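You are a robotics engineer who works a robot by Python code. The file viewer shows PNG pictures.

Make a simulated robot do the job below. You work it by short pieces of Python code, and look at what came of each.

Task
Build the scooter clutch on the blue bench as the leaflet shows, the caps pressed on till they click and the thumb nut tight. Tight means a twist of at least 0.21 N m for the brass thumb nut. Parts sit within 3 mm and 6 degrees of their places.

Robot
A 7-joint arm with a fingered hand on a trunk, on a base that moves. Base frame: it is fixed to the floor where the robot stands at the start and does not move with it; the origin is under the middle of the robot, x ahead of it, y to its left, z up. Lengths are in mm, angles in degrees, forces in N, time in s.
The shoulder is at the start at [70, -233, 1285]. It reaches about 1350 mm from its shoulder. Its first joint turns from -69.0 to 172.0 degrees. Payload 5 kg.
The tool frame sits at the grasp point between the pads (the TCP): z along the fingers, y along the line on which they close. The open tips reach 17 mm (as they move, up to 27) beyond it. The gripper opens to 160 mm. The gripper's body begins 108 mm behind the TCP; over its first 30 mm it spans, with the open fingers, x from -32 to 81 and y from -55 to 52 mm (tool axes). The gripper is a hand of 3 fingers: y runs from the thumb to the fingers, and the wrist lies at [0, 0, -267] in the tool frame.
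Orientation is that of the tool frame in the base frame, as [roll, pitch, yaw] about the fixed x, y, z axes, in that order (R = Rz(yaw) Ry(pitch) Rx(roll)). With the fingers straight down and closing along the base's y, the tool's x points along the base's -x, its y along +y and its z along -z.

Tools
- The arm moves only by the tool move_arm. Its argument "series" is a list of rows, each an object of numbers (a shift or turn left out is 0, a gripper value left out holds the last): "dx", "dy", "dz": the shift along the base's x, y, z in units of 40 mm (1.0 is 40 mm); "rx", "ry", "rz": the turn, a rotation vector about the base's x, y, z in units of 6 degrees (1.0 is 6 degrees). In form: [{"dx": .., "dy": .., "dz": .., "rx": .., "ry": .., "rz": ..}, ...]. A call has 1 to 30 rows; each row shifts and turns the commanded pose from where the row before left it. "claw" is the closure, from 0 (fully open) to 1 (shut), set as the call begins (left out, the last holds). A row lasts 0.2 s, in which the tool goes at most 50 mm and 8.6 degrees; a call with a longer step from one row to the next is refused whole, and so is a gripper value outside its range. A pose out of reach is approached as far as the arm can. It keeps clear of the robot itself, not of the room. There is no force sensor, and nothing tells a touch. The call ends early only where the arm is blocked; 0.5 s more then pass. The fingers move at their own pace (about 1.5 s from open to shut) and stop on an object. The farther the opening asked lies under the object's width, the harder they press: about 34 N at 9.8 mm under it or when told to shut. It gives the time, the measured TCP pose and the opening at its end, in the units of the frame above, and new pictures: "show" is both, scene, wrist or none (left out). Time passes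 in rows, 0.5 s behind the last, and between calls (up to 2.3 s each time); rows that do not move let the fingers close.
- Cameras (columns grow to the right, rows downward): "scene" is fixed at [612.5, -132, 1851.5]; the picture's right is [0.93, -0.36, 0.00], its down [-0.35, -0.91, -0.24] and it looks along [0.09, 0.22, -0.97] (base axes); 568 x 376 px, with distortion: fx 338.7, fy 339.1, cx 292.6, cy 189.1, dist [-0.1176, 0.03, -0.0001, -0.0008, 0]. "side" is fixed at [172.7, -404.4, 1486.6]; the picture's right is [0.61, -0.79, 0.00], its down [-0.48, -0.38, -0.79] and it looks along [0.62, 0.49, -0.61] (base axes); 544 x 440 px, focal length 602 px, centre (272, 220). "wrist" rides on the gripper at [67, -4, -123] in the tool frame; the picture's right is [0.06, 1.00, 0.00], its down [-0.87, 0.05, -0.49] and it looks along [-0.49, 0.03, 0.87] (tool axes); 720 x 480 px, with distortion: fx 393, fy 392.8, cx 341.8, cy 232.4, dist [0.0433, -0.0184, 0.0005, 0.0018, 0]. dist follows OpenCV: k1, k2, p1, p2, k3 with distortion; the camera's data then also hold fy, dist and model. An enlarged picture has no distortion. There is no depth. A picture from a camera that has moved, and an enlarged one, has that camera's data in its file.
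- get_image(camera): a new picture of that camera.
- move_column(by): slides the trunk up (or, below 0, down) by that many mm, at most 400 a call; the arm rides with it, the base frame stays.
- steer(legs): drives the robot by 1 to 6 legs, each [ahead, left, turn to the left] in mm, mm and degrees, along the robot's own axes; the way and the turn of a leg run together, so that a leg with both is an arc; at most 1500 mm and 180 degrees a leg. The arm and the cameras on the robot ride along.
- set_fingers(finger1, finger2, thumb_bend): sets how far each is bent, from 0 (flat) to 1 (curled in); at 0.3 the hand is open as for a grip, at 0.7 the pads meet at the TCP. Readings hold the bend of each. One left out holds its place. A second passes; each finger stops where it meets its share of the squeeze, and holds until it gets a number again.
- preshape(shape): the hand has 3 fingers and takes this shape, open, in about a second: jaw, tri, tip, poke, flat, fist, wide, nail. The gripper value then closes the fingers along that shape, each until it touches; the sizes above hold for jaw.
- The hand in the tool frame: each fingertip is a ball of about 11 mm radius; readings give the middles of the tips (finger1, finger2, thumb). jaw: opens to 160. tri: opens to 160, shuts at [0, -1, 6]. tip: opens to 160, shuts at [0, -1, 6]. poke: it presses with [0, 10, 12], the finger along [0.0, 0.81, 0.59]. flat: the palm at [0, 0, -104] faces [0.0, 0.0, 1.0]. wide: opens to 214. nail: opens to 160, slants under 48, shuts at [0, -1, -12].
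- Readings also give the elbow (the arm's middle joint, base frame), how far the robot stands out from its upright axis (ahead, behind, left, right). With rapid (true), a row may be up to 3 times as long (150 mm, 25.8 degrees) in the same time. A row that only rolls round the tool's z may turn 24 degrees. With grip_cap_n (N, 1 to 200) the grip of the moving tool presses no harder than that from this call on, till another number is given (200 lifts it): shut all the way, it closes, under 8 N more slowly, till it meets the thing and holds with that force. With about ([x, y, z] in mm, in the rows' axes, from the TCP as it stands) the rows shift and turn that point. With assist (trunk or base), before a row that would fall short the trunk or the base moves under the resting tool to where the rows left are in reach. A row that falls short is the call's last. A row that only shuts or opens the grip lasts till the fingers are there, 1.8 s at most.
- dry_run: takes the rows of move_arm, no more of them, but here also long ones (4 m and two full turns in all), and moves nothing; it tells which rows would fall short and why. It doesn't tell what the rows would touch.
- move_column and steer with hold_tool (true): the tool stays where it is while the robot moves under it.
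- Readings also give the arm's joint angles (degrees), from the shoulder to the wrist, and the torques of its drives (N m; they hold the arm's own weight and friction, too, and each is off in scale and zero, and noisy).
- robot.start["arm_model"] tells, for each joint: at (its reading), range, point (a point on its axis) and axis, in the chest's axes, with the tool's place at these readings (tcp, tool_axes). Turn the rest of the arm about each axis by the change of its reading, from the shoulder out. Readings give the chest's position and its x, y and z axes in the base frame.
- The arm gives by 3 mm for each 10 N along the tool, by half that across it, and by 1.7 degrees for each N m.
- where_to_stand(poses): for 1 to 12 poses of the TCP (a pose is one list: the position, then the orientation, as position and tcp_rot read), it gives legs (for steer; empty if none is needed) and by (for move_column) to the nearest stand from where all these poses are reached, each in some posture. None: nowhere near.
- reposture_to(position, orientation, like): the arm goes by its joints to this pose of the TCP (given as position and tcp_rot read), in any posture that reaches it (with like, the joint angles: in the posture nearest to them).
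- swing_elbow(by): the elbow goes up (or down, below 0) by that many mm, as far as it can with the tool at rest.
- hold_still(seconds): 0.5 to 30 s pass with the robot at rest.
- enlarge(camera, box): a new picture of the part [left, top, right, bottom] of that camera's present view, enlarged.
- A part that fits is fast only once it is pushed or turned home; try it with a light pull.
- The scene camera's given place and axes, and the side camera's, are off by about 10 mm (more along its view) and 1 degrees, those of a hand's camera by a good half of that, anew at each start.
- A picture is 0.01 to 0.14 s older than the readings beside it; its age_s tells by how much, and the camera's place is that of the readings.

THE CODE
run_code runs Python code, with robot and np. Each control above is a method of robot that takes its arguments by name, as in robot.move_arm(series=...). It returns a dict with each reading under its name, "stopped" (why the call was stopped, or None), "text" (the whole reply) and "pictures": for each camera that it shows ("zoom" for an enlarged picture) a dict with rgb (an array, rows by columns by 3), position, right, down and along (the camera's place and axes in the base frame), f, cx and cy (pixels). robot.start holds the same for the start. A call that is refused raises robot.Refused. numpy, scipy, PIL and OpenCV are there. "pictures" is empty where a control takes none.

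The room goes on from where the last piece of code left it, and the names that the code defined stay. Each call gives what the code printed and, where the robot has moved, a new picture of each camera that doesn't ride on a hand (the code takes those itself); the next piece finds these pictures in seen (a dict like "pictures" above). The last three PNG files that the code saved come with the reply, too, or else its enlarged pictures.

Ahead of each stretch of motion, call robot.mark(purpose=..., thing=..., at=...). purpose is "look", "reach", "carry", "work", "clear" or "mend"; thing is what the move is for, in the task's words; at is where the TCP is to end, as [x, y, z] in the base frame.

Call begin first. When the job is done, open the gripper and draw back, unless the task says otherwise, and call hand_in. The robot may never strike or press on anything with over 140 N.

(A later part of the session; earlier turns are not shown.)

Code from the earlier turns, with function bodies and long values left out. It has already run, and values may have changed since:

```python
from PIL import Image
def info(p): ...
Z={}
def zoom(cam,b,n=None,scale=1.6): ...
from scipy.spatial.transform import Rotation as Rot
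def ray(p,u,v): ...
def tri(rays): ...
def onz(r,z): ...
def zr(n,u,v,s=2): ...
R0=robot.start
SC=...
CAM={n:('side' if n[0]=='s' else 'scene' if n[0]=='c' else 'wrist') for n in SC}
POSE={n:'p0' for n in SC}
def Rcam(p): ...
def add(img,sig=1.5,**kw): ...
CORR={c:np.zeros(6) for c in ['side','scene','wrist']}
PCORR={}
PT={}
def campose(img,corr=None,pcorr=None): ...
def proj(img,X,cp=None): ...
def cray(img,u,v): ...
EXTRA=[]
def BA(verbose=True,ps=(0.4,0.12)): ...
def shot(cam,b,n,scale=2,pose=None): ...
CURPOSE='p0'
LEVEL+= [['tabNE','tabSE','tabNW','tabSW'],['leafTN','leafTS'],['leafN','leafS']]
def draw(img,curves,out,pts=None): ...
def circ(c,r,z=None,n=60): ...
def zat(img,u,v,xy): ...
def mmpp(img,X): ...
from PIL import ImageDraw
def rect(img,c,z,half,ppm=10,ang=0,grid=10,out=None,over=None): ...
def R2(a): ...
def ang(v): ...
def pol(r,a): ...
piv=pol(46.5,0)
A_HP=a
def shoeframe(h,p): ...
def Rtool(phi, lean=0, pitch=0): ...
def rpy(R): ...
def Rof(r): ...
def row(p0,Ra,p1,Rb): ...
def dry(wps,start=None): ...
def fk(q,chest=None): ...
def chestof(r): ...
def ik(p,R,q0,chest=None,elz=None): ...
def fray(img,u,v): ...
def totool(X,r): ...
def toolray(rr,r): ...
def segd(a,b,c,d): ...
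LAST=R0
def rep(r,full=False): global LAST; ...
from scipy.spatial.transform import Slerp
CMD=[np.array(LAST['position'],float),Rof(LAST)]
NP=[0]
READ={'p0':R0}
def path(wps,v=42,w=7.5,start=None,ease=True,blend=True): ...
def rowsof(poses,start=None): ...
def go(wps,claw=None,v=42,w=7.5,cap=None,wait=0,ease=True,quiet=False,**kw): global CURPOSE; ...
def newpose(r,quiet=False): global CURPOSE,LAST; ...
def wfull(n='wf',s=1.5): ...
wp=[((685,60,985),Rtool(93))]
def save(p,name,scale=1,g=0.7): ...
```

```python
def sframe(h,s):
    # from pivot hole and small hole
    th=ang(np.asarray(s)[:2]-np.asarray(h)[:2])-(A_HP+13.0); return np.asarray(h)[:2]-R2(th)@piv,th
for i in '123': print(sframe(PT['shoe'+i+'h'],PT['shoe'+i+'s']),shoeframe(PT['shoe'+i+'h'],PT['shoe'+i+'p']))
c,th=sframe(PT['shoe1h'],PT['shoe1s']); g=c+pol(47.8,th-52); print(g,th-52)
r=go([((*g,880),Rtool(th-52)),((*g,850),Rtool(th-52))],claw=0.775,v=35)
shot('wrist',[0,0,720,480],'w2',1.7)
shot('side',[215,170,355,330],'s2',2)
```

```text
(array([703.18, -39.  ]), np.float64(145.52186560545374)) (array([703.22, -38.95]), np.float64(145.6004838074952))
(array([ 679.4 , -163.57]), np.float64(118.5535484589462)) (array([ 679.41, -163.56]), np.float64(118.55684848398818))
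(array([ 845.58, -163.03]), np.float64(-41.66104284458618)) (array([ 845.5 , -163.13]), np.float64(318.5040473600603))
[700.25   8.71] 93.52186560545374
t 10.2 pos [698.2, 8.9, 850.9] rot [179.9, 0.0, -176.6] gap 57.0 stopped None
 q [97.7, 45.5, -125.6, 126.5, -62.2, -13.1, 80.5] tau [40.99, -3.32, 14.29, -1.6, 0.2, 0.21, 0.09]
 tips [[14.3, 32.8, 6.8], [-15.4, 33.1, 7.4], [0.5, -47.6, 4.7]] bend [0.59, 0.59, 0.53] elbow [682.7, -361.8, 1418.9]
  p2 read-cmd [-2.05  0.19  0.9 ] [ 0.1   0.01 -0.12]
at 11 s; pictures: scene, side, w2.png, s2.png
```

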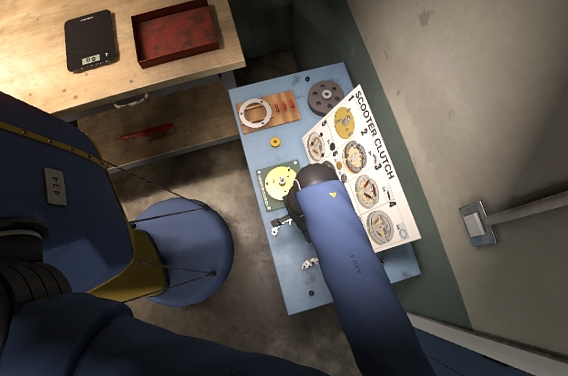

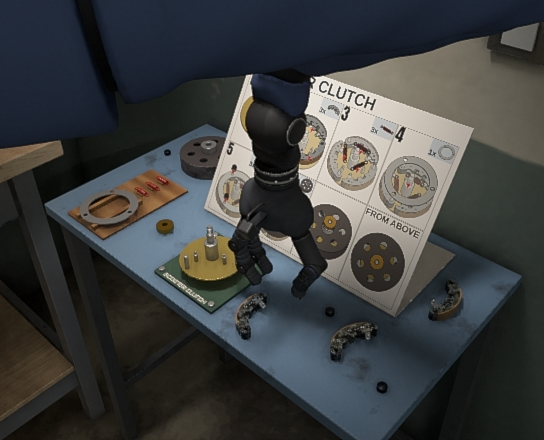

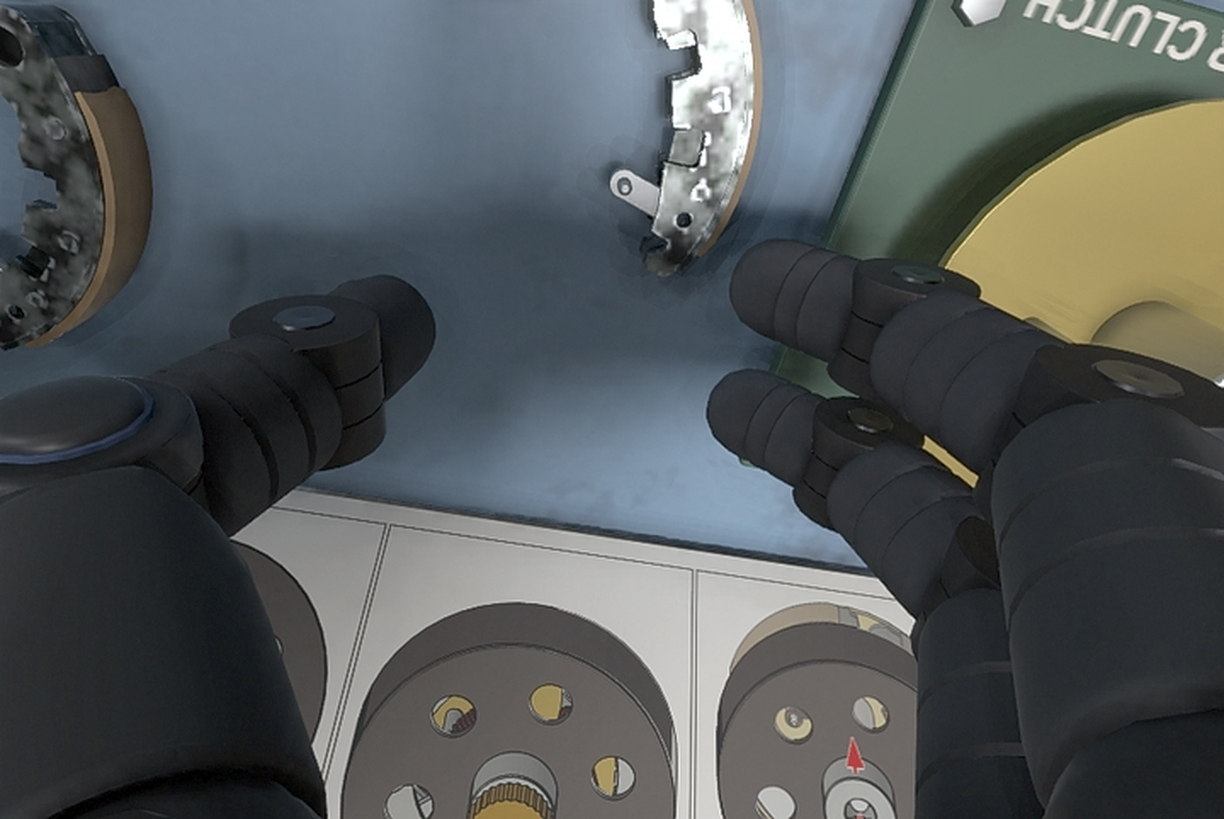

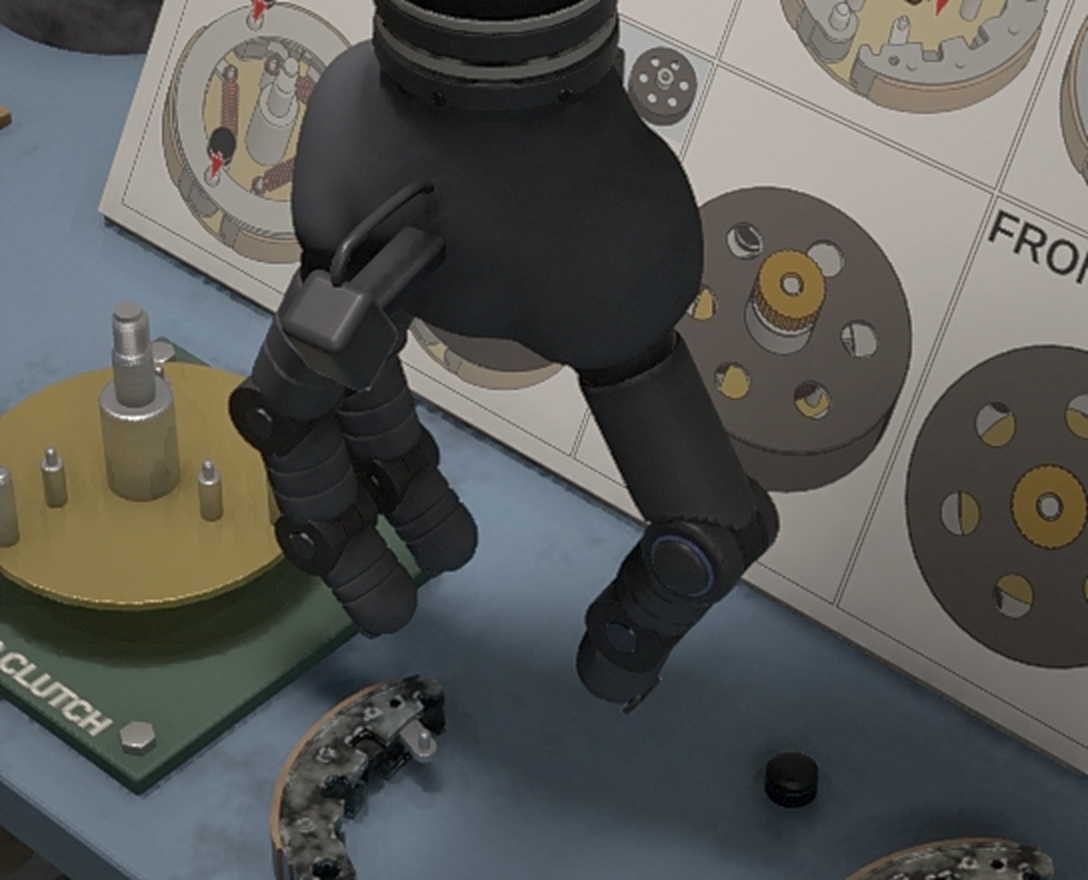

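```python
r=robot.get_image(camera='wrist'); print(r.keys()); print(r['text'])
print(LAST['text'])
shot('side',[215,275,295,345],'s2shoe',2)
shot('wrist',[300,0,560,180],'w2shoe',1.7)
shot('scene',[245,185,335,260],'c2shoe',2)
```

```text
dict_keys(['stopped', 'text', 'taken', 'pictures'])
taken
clock: 10.2
position: [698.2, 8.9, 850.9]
tcp_rot: [179.9, 0.0, -176.6]
finger_gap: 57.0
shape: jaw
bend: [0.59, 0.59, 0.53]
fingertips: [[14.3, 32.8, 6.8], [-15.4, 33.1, 7.4], [0.5, -47.6, 4.7]]
joint angles: [97.7, 45.5, -125.6, 126.5, -62.2, -13.1, 80.5]
joint torques: [40.99, -3.32, 14.29, -1.6, 0.2, 0.21, 0.09]
elbow: [682.7, -361.8, 1418.9]
joints allow a turn about the tool's z of: [90.0, -250.0]
trunk travel left (down, up): [-775.0, 165.0]
robot x, y, heading: [116.4, 179.3, 7.9]
stands out: [641.0, 280.0, 280.0, 714.0]
chest position: [124.6, 173.2, 1381.0]
chest axes: [[0.9909, 0.1347, -0.004], [-0.1347, 0.9909, 0.0044], [0.0046, -0.0038, 1.0]]
at 11 s; pictures: s2shoe.png, w2shoe.png, c2shoe.png
```

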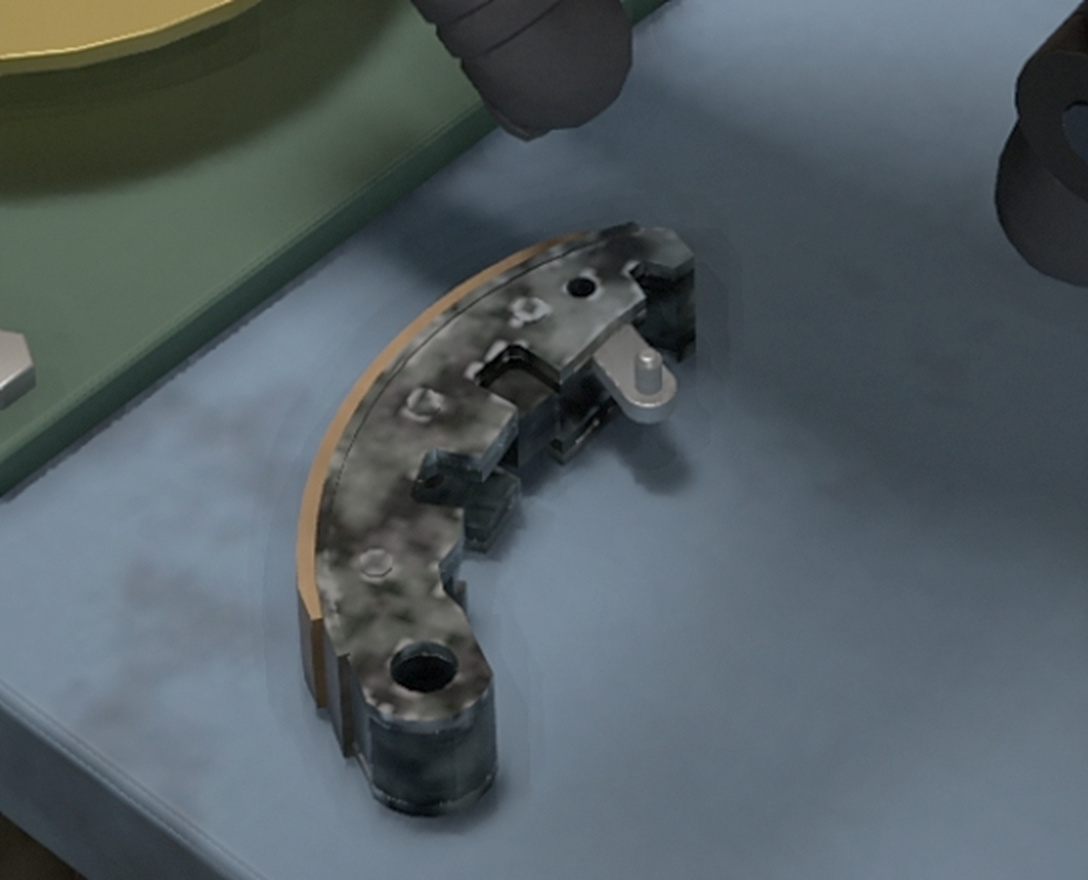

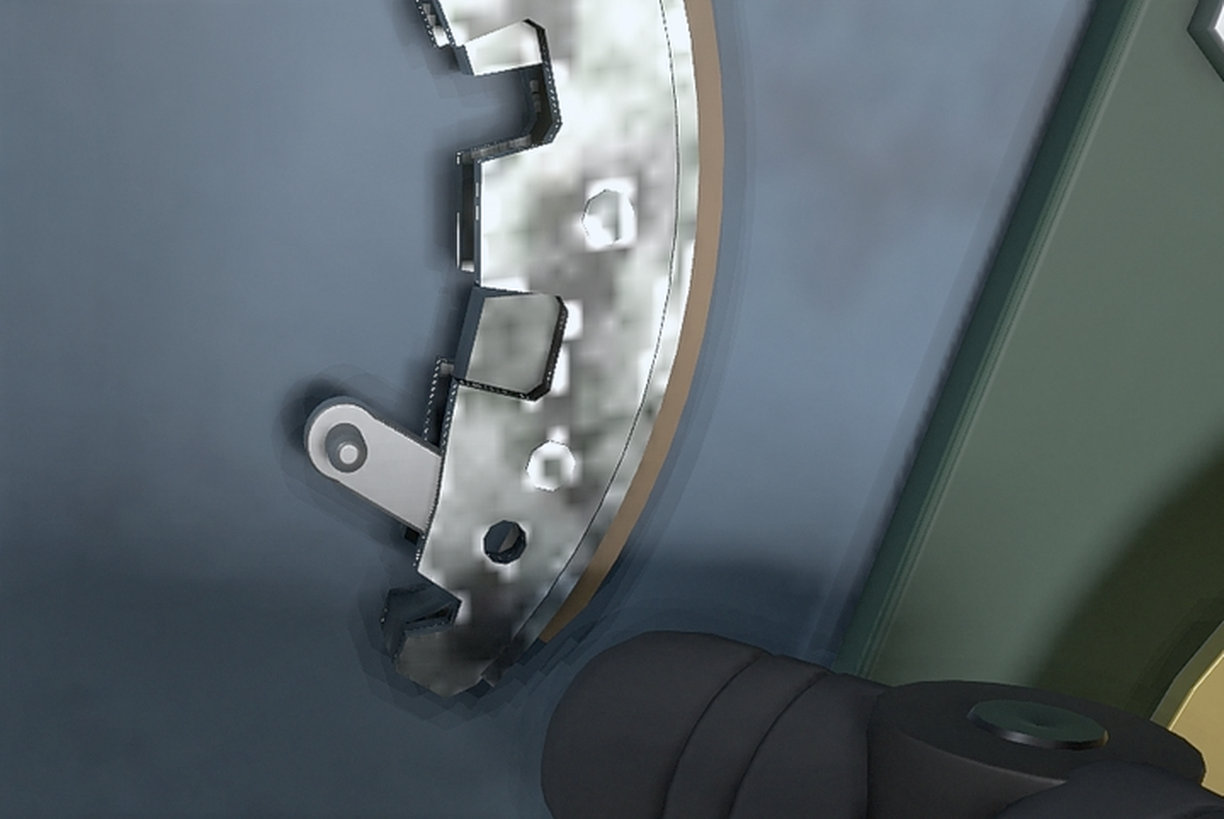

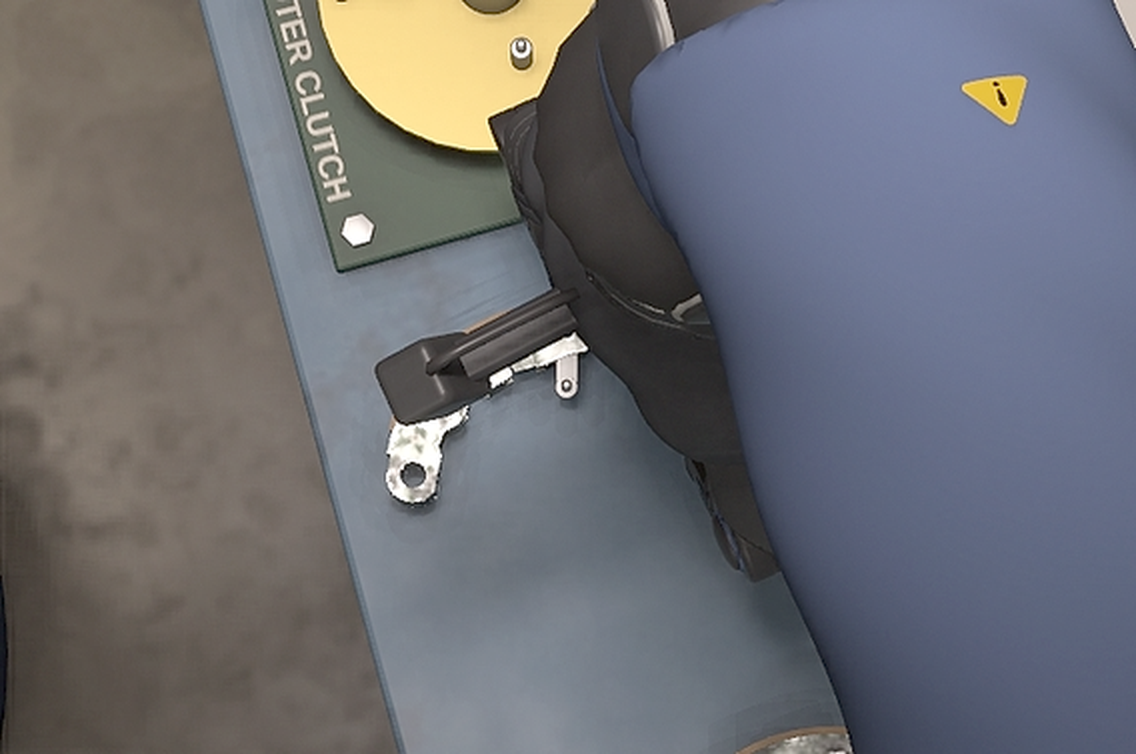

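```python
add('s2shoe',shoe4h=(424,666),shoe4s=(581,287),shoe4p=(648,355),shoe4r=(423,403))
add('w2shoe',sig=2,shoe4s=(504,542),shoe4p=(348,452),shoe4r=(608,218))
add('c2shoe',shoe4h=(412,474),shoe4p=(566,385))
add('w2',sig=1.5,shoe2s=(16,312),shoe2r=(68,241),shoe2q=(56,129))
add('w1shoes',shoe2r=(243,444),shoe2q=(233,258))
add('sshoe2',sig=2,shoe2r=(464,279),shoe2q=(284,435))
LEVEL[7]+=['shoe4h','shoe4s']; LEVEL[8]+=['shoe4p']
BA(verbose=['shoe4','shaft'],ps=(0.9,0.15))
def tipsw(r,pose=None):
    T=np.array(r['position'])+np.array(r['fingertips'])@Rof(r).T
    return T
def ballout(img,X,rad=11):
    o,R=campose(img); d=X-o; L=np.linalg.norm(d); d/=L; a=np.cross(d,[0,0.1,1]); a/=np.linalg.norm(a); b=np.cross(d,a)
    t=np.linspace(0,2*np.pi,50)[:,None]; rr=rad*L/np.sqrt(L*L-rad*rad)
    return X+rr*(np.cos(t)*a+np.sin(t)*b)
def draw(img,curves,out,pts=None,g=0.6):
    p=Z[img]; s=SC[img]
    im=Image.fromarray((255*(np.asarray(p['rgb'])/255.)**g).astype(np.uint8)); im=im.resize((int(im.width*s),int(im.height*s)),Image.LANCZOS)
    d=ImageDraw.Draw(im)
    for c in curves:
        uv=proj(img,c); d.line([tuple(q) for q in uv],fill=(0,255,0),width=1)
    for X in (pts if pts is not None else []):
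        u,v=proj(img,X); d.line([(u-5,v),(u+5,v)],fill=(255,0,255)); d.line([(u,v-5),(u,v+5)],fill=(255,0,255))
    im.save(out)
T=tipsw(LAST)
shot('wrist',[160,110,560,330],'w2tips',1.7); shot('side',[245,250,320,305],'s2tips',2)
for im in ('w2tips','s2tips'): draw(im,[ballout(im,X) for X in T],im+'.png',T)
```

```text
side [-9.65  4.57 -0.07 -0.29 -0.24  0.6 ] +- [4.08 3.97 5.31 0.1  0.16 0.13]
scene [-4.78  0.71 11.72  0.48  0.41 -0.28] +- [4.29 3.82 5.39 0.15 0.18 0.18]
wrist [-2.49  3.85 -1.75  0.11  0.6  -0.4 ] +- [3.39 3.65 5.09 0.16 0.16 0.19]
p0 [-0.03  0.51 -0.16  0.01  0.05 -0.03]
p1 [-0.19 -0.81 -0.28  0.03  0.    0.03]
p2 [ 0.42  0.15  0.58 -0.   -0.03  0.08]
res sbase boltNE [-3.74  1.24]
shaft [685.41 137.55 893.15] [4.13 3.47 4.91]
shoe4h [609.9    4.89 814.17] [4.09 3.52 4.97]
shoe4p [662.99  13.54 816.86] [4.12 3.51 4.97]
shoe4r [642.35  31.93 814.11] [4.11 3.51 4.98]
shoe4s [669.2   28.98 814.16] [4.13 3.51 4.97]
at 11 s; pictures: w2tips.png, s2tips.png
```

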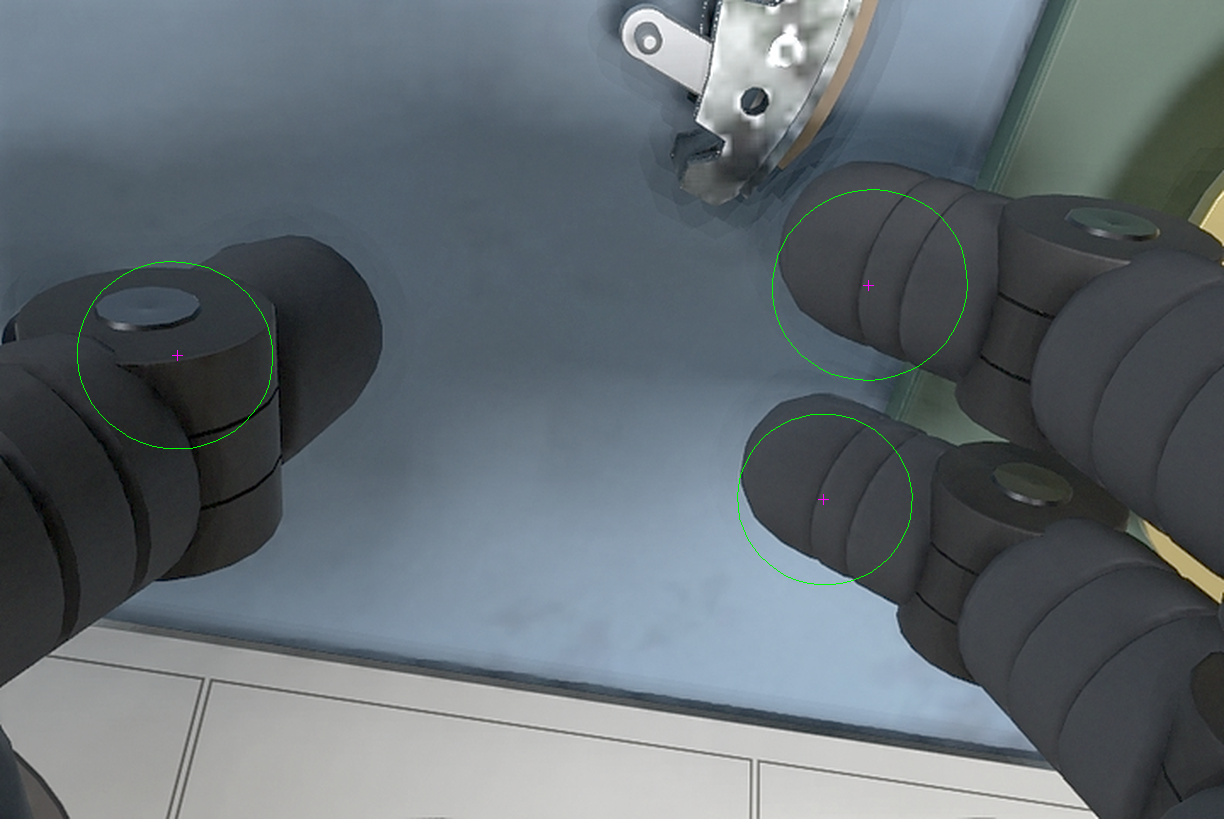

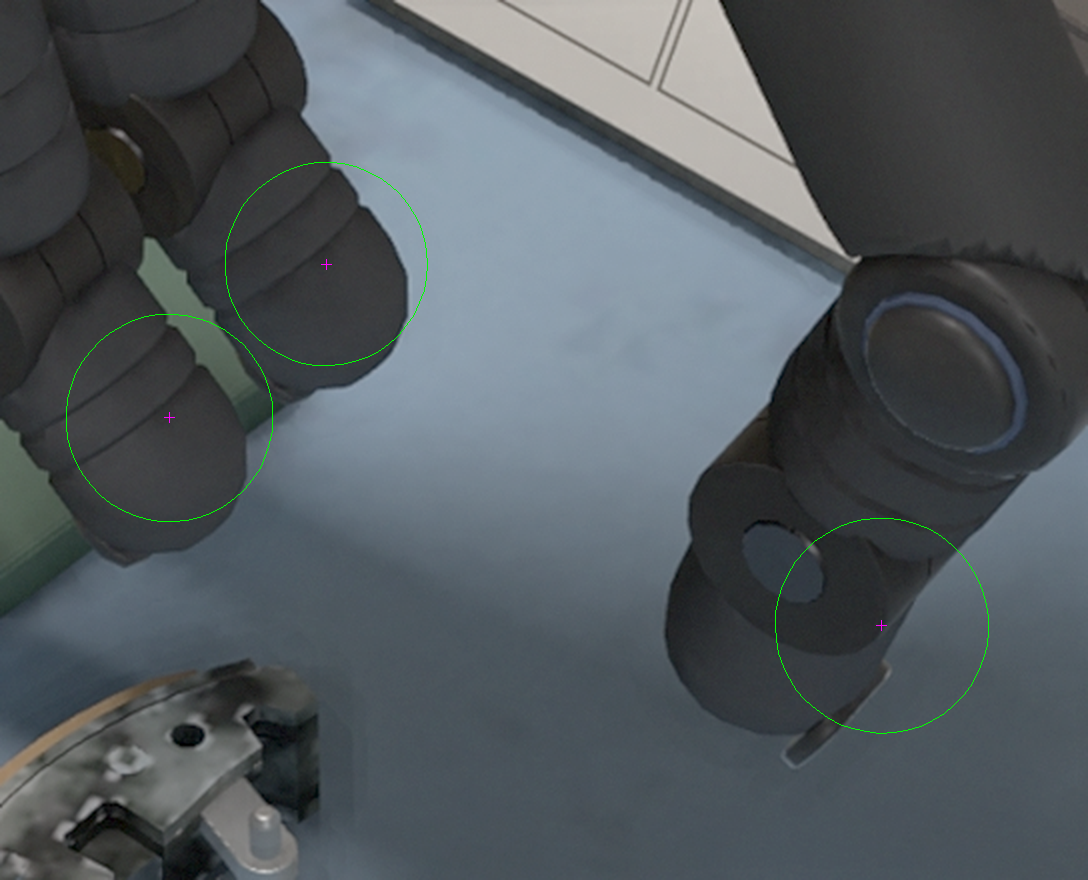

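```python
import inspect
PCNOW={}
def tcp_true(pose,pc=None):
    pc=PCORR if pc is None else pc
    r=READ[pose]; p=np.array(r['position'],float); R=Rof(r)
    if pose in pc:
        q=pc[pose]; dR=Rot.from_rotvec(np.radians(q[3:])).as_matrix(); p=p+q[:3]; R=dR@R
    return p,R
# camera pose from TCP pose: keep the rotation correction about the TCP
def campose(img,corr=None,pcorr=None):
    corr=CORR if corr is None else corr; pcorr=PCORR if pcorr is None else pcorr
    PCNOW['pc']=pcorr
    p=Z[img]; R=Rcam(p); o=np.array(p['position'],float); c=corr[CAM[img]]
    o=o+R@c[:3]; R=R@Rot.from_rotvec(np.radians(c[3:])).as_matrix()
    if CAM[img]=='wrist' and POSE[img] in pcorr:
        q=pcorr[POSE[img]]; t=np.array(READ[POSE[img]]['position'],float); dR=Rot.from_rotvec(np.radians(q[3:])).as_matrix()
        o=t+dR@(o-t)+q[:3]; R=dR@R
    return o,R
def intool(X,pose,pc=None):
    p,R=tcp_true(pose,pc); return R.T@(X-p)
add('w2tips',sig=5,hf1=(866,251),hf2=(819,473),hth=(287,332)); add('s2tips',sig=5,hf1=(153,458),hf2=(316,296),hth=(771,630))
add('w2tips',sig=3,hthd=(148,307),hf1d=(1113,222)); add('s2tips',sig=3,hthd=(783,561))
add('s2',sig=2,hf1d=(301,543),hf1m=(262,420),hthm=(679,564)); add('w2',sig=3,hf1m=(1137,377)); add('w2',sig=10,hthm=(68,415))
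def e1(P):
    a,b,c=[intool(P[n],'p2',PCNOW['pc']) for n in ('hf1','hf2','hth')]
    return np.array([(a[0]-15)/.7,(b[0]+15)/.7,c[0]/.7,(a[2]-7)/1.5,(b[2]-7)/1.5,(c[2]-6)/1.5,((a[1]+b[1])/2+c[1]+1)/2])
EXTRA[:]=[e1]
BA(verbose=['shoe4','shaft','tabNE'],ps=(0.9,0.15))
for n in ('hf1','hf2','hth','hf1d','hf1m','hthd','hthm'): print(n,intool(PT[n],'p2'))
T=[PT[n] for n in ('hf1','hf2','hth')]
for im in ('w2tips','s2tips'): draw(im,[ballout(im,X,rr) for X,rr in zip(T,(10.5,10.5,11.5))],im+'.png',T)
```

```text
side [-9.07 -0.09  0.72 -0.29 -0.22  0.6 ] +- [2.54 1.89 3.08 0.1  0.15 0.12]
scene [-3.   -2.01  9.58  0.48  0.43 -0.27] +- [3.08 2.7  3.18 0.14 0.17 0.16]
wrist [-1.46  7.93 -3.2   0.06  0.55 -0.41] +- [1.08 0.73 1.46 0.15 0.15 0.18]
p0 [-0.05  0.52 -0.31  0.02  0.09 -0.04]
p1 [-0.27 -0.88 -0.16  0.08  0.01  0.03]
p2 [ 0.43  0.13  0.53 -0.05 -0.06  0.09]
res sbase boltNE [-3.69  1.21]
res s2 hf1m [-1.41 -6.3 ]
shaft [688.17 138.5  896.84] [0.98 1.23 1.45]
shoe4h [612.73   5.98 817.93] [1.02 1.27 1.48]
shoe4p [665.71  14.57 820.65] [1.   1.25 1.48]
shoe4r [645.11  32.88 817.97] [1.   1.25 1.5 ]
shoe4s [671.91  29.96 817.94] [1.   1.25 1.48]
tabNE [1054.74  491.48  799.89] [2.84 2.33 2.08]
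hf1 [15.05 33.53  6.93]
hf2 [-15.07  33.31   6.62]
hth [  0.12 -34.69   6.92]
hf1d [ 27.05  51.05 -13.92]
hf1m [ 29.41  61.16 -58.07]
hthd [ 12.69 -43.34 -17.47]
hthm [ 18.16 -63.83 -59.2 ]
at 11 s; pictures: w2tips.png, s2tips.png
```

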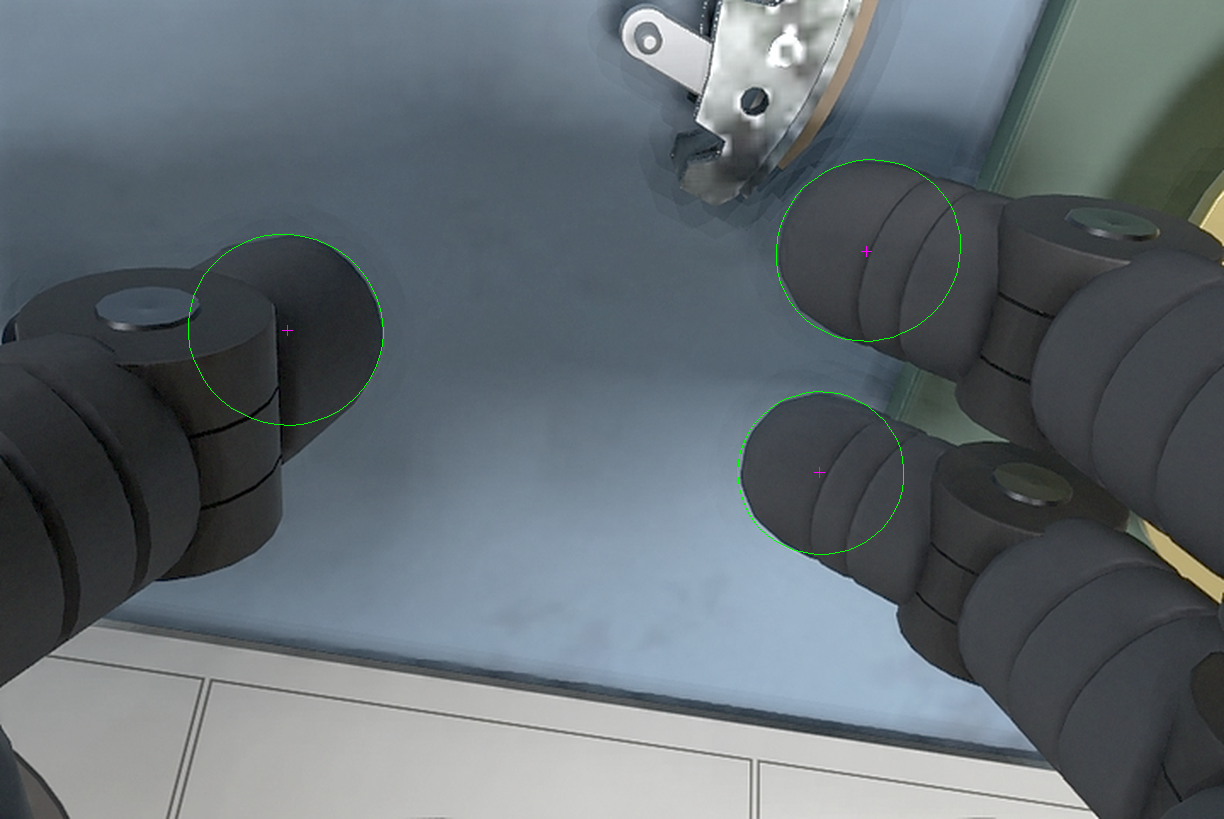

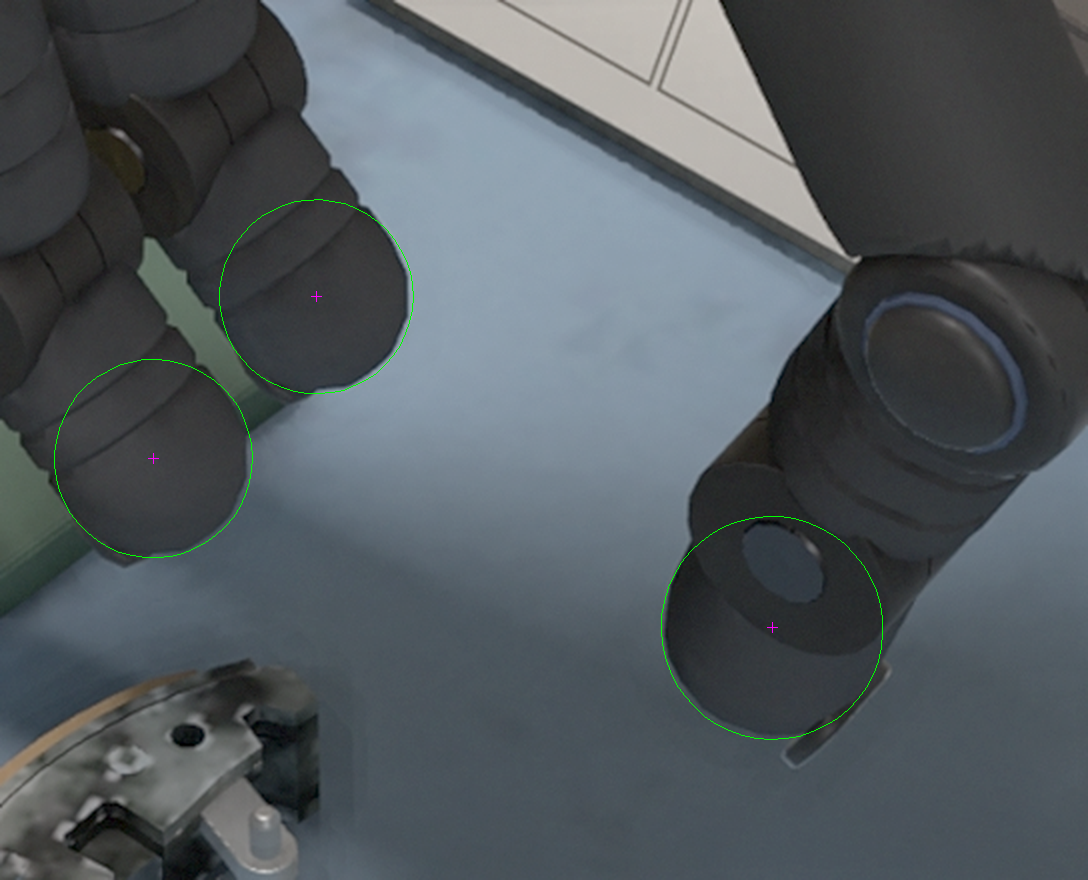

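```python
c4,th4=sframe(PT['shoe4h'],PT['shoe4s']); print(c4,th4,shoeframe(PT['shoe4h'],PT['shoe4p']))
def tomodel(X,c,th): return R2(-th)@(np.asarray(X)[:2]-c)
for k in 'hpsr': print(k,tomodel(PT['shoe4'+k],c4,th4))
c2,th2=sframe(PT['shoe2h'],PT['shoe2s'])
for k in 'hpsrq': print(k,tomodel(PT['shoe2'+k],c2,th2),PT['shoe2'+k][2])
zs=PT['shoe4h'][2]
rect('w2shoe',c4+R2(th4)@[0,-42],zs,(25,20),20,th4,grid=5,out='r1.png',over=[circ([*c4,0],r,n=200) for r in (38.7,58.5)])
rect('w1shoes',c2+R2(th2)@[20,-25],zs,(45,40),11,th2,grid=5,out='r2.png',over=[circ([*c2,0],r,n=200) for r in (38.7,58.5)]+[circ(PT['shoe2h'],r) for r in (4.1,8.2)])
for n in ['pinA','pinB','pinC','postA','postB','postC','shaft','leafS','leafTS','leafN','leafTN','shoe3h','shoe3s']: print(n,PT[n])
```

```text
[654.01 -15.44] 152.5820272761958 (array([654.07, -15.33]), np.float64(152.73094354511767))
h [46.5 -0. ]
p [  3.43 -32.02]
s [  5.02 -48.54]
r [ 30.15 -38.79]
h [46.5  0. ] 817.8620763420685
p [  3.42 -31.86] 820.6558499069195
s [  4.92 -48.65] 817.9600514361276
r [ 30.11 -38.77] 818.2009444982965
q [ 45.44 -17.21] 818.0869017214469
pinA [643.79 151.78 859.28]
pinB [698.33  93.39 859.32]
pinC [721.75 169.91 859.32]
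postA [664.66 151.96 853.63]
postB [688.1  111.32 853.68]
postC [711.42 151.85 853.66]
shaft [688.17 138.5  896.84]
leafS [ 776.38 -152.97  804.12]
leafTS [ 926.22 -161.76 1065.15]
leafN [804.21 267.31 804.13]
leafTN [ 953.17  257.16 1065.16]
shoe3h [ 882.94 -193.93  817.93]
shoe3s [ 819.41 -202.53  817.93]
at 11 s; pictures: r1.png, r2.png
```

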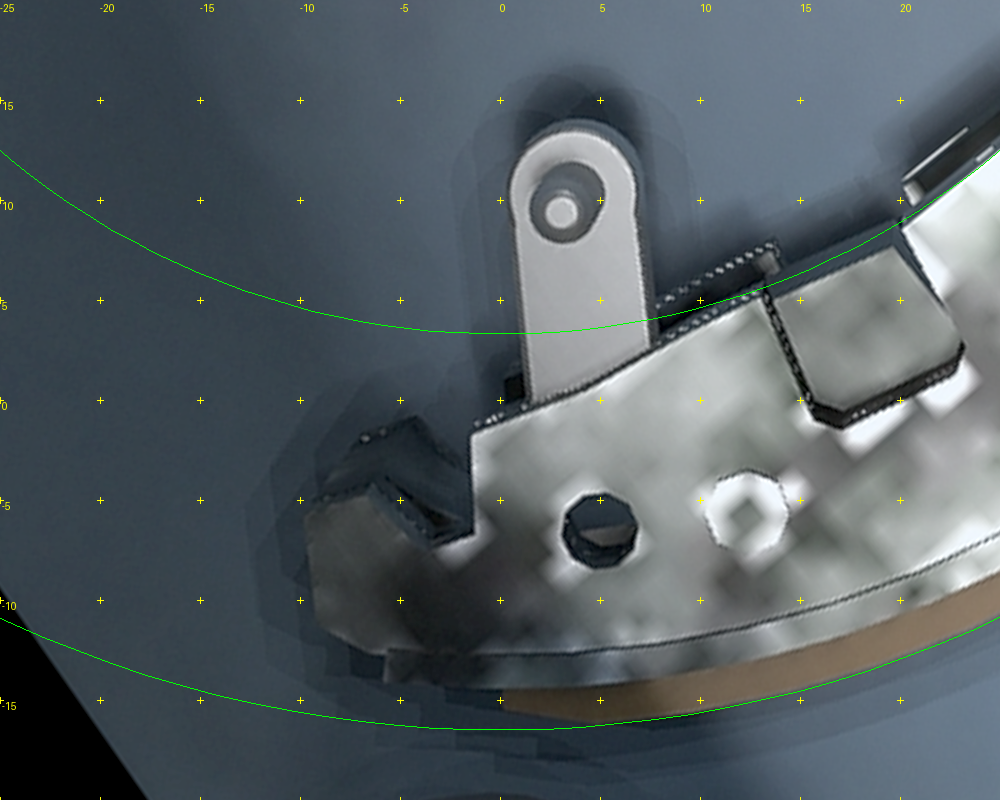

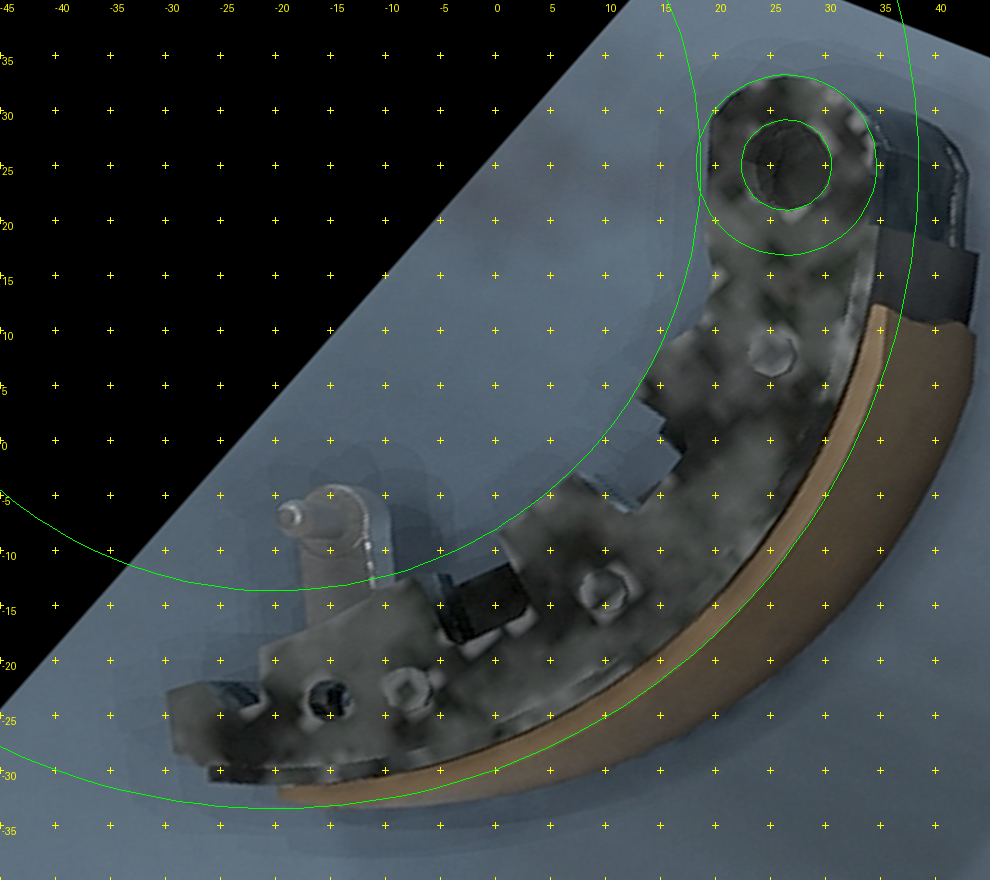

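```python
CMD[0]=CMD[0]+np.array([-2.0,0.2,0.9])
corner=np.array([-9.0,-54.0]); uu=(piv-corner)/np.linalg.norm(piv-corner); LEN=np.linalg.norm(piv-corner)+8.0
GM=corner+uu*LEN/2; GA=ang(uu); print(GM,GA,LEN)
g=c4+R2(th4)@GM; phi=th4+GA; print(g,phi)
robot.mark(purpose='reach',thing='clutch shoe',at=[float(g[0]),float(g[1]),820])
r=go([((*g,866),Rtool(phi))],w=12)  if False else None
# rows that turn and shift together are limited to 8.6 degrees
r=go([((*g,862),Rtool(phi))],w=8)
r=robot.preshape(shape='tip'); newpose(r)
shot('wrist',[0,0,720,480],'w3',1.7)
shot('side',[185,190,345,350],'s3',2)
```

```text
[ 21.62 -24.21] 44.21517539700811 85.43545699484184
[645.97  16.01] 196.7972026732039
t 13.9 pos [644.3, 15.3, 862.7] rot [179.8, 0.2, -72.9] gap 35.1 stopped None
 q [95.8, 46.1, -122.9, 132.9, -65.5, -16.0, -17.1] tau [38.21, -2.29, 13.54, -1.43, 0.19, 0.37, 0.01]
 tips [[14.3, 27.9, 6.1], [-15.0, 27.8, 5.5], [-0.4, -30.6, 5.1]] bend [0.61, 0.61, 0.61] elbow [682.0, -368.3, 1401.5]
  p3 read-cmd [-1.67 -0.71  0.7 ] [0.13 0.25 0.3 ]
t 14.8 pos [644.3, 15.2, 862.6] rot [179.8, 0.2, -73.0] gap 158.7 stopped None
 q [95.8, 46.0, -122.9, 132.8, -65.5, -15.9, -17.0] tau [39.4, -2.84, 13.2, -1.35, 0.08, 0.34, 0.09]
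 tips [[14.9, 88.0, 7.5], [-15.4, 88.3, 6.9], [0.2, -90.3, 5.9]] bend [0.31, 0.31, 0.32] elbow [682.0, -368.3, 1401.5]
  p4 read-cmd [-1.67 -0.81  0.6 ] [0.13 0.25 0.2 ]
at 15 s; pictures: scene, side, w3.png, s3.png
```

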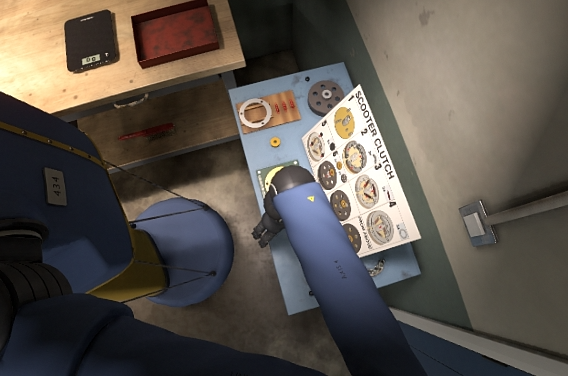

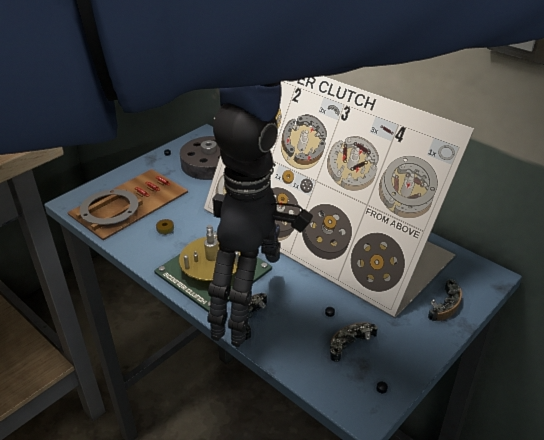

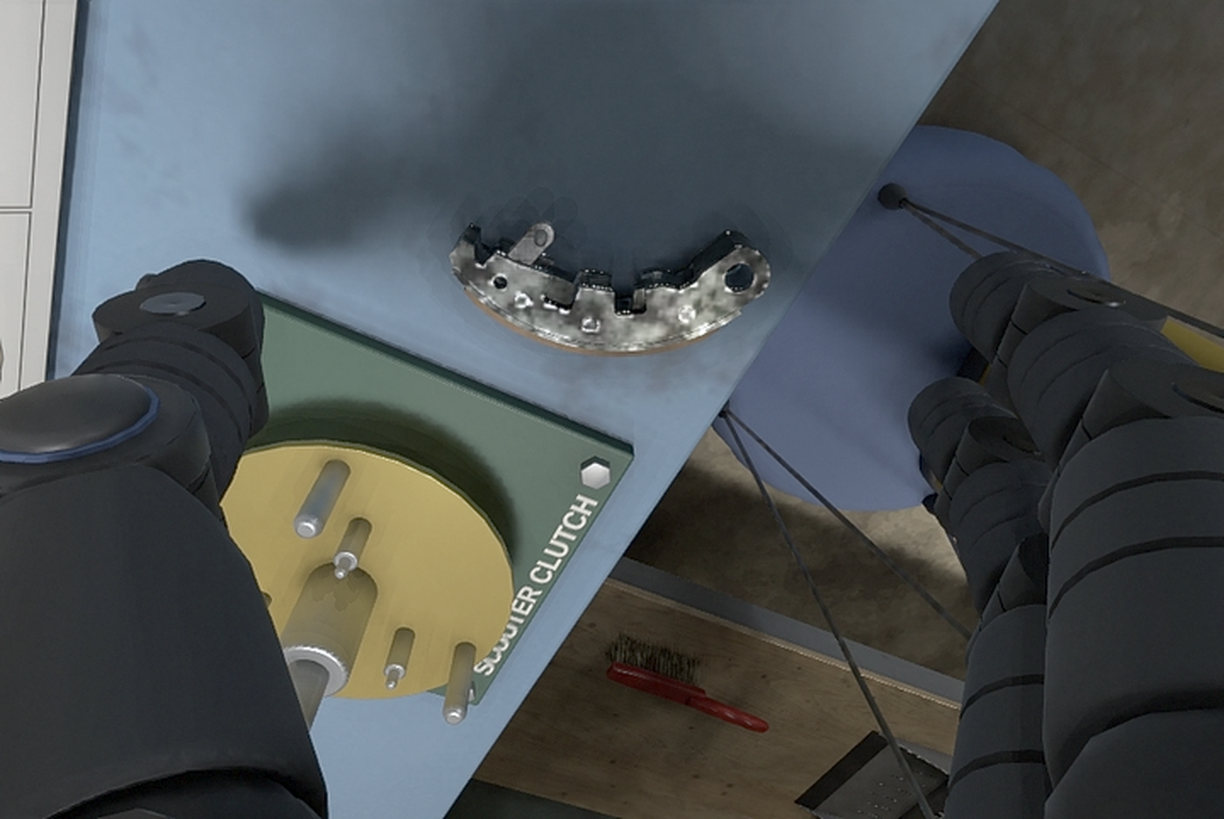

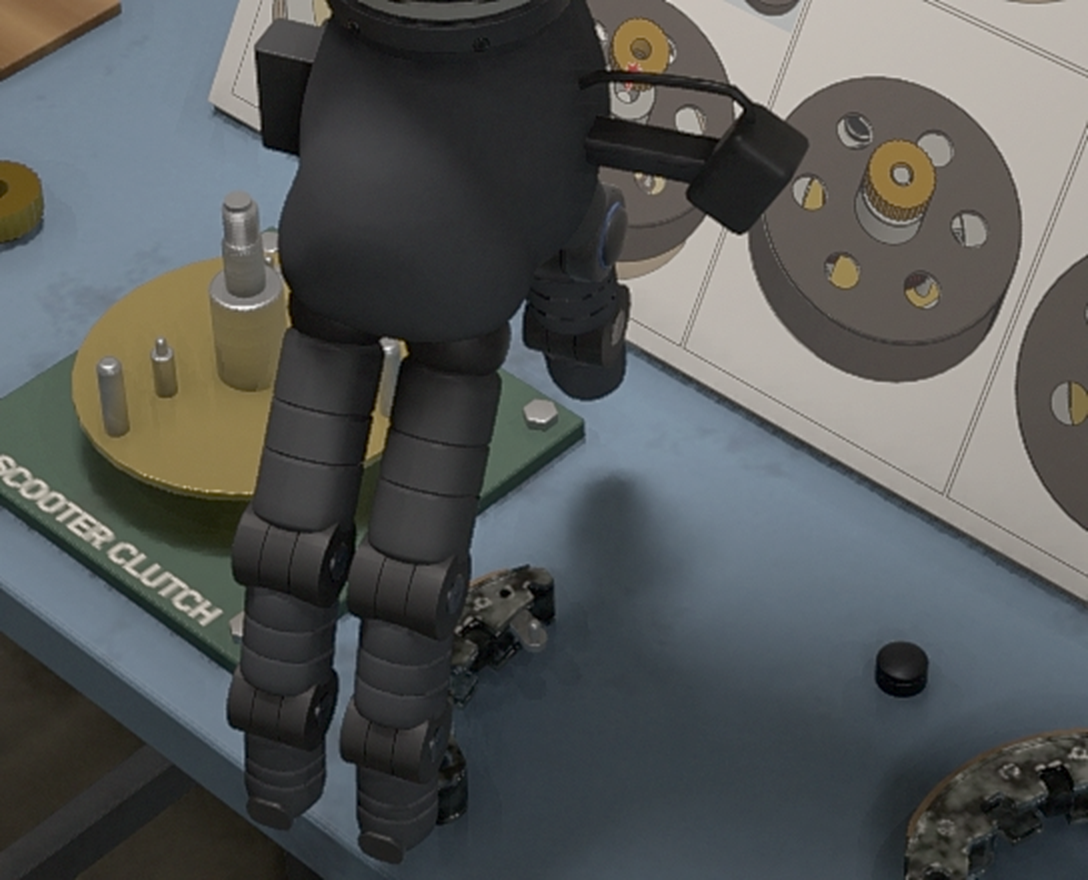

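```python
shot('wrist',[250,100,475,250],'w3shoe',1.7)
shot('wrist',[130,240,430,440],'w3base',1.7)
```

```text
at 15 s; pictures: w3shoe.png, w3base.png
```

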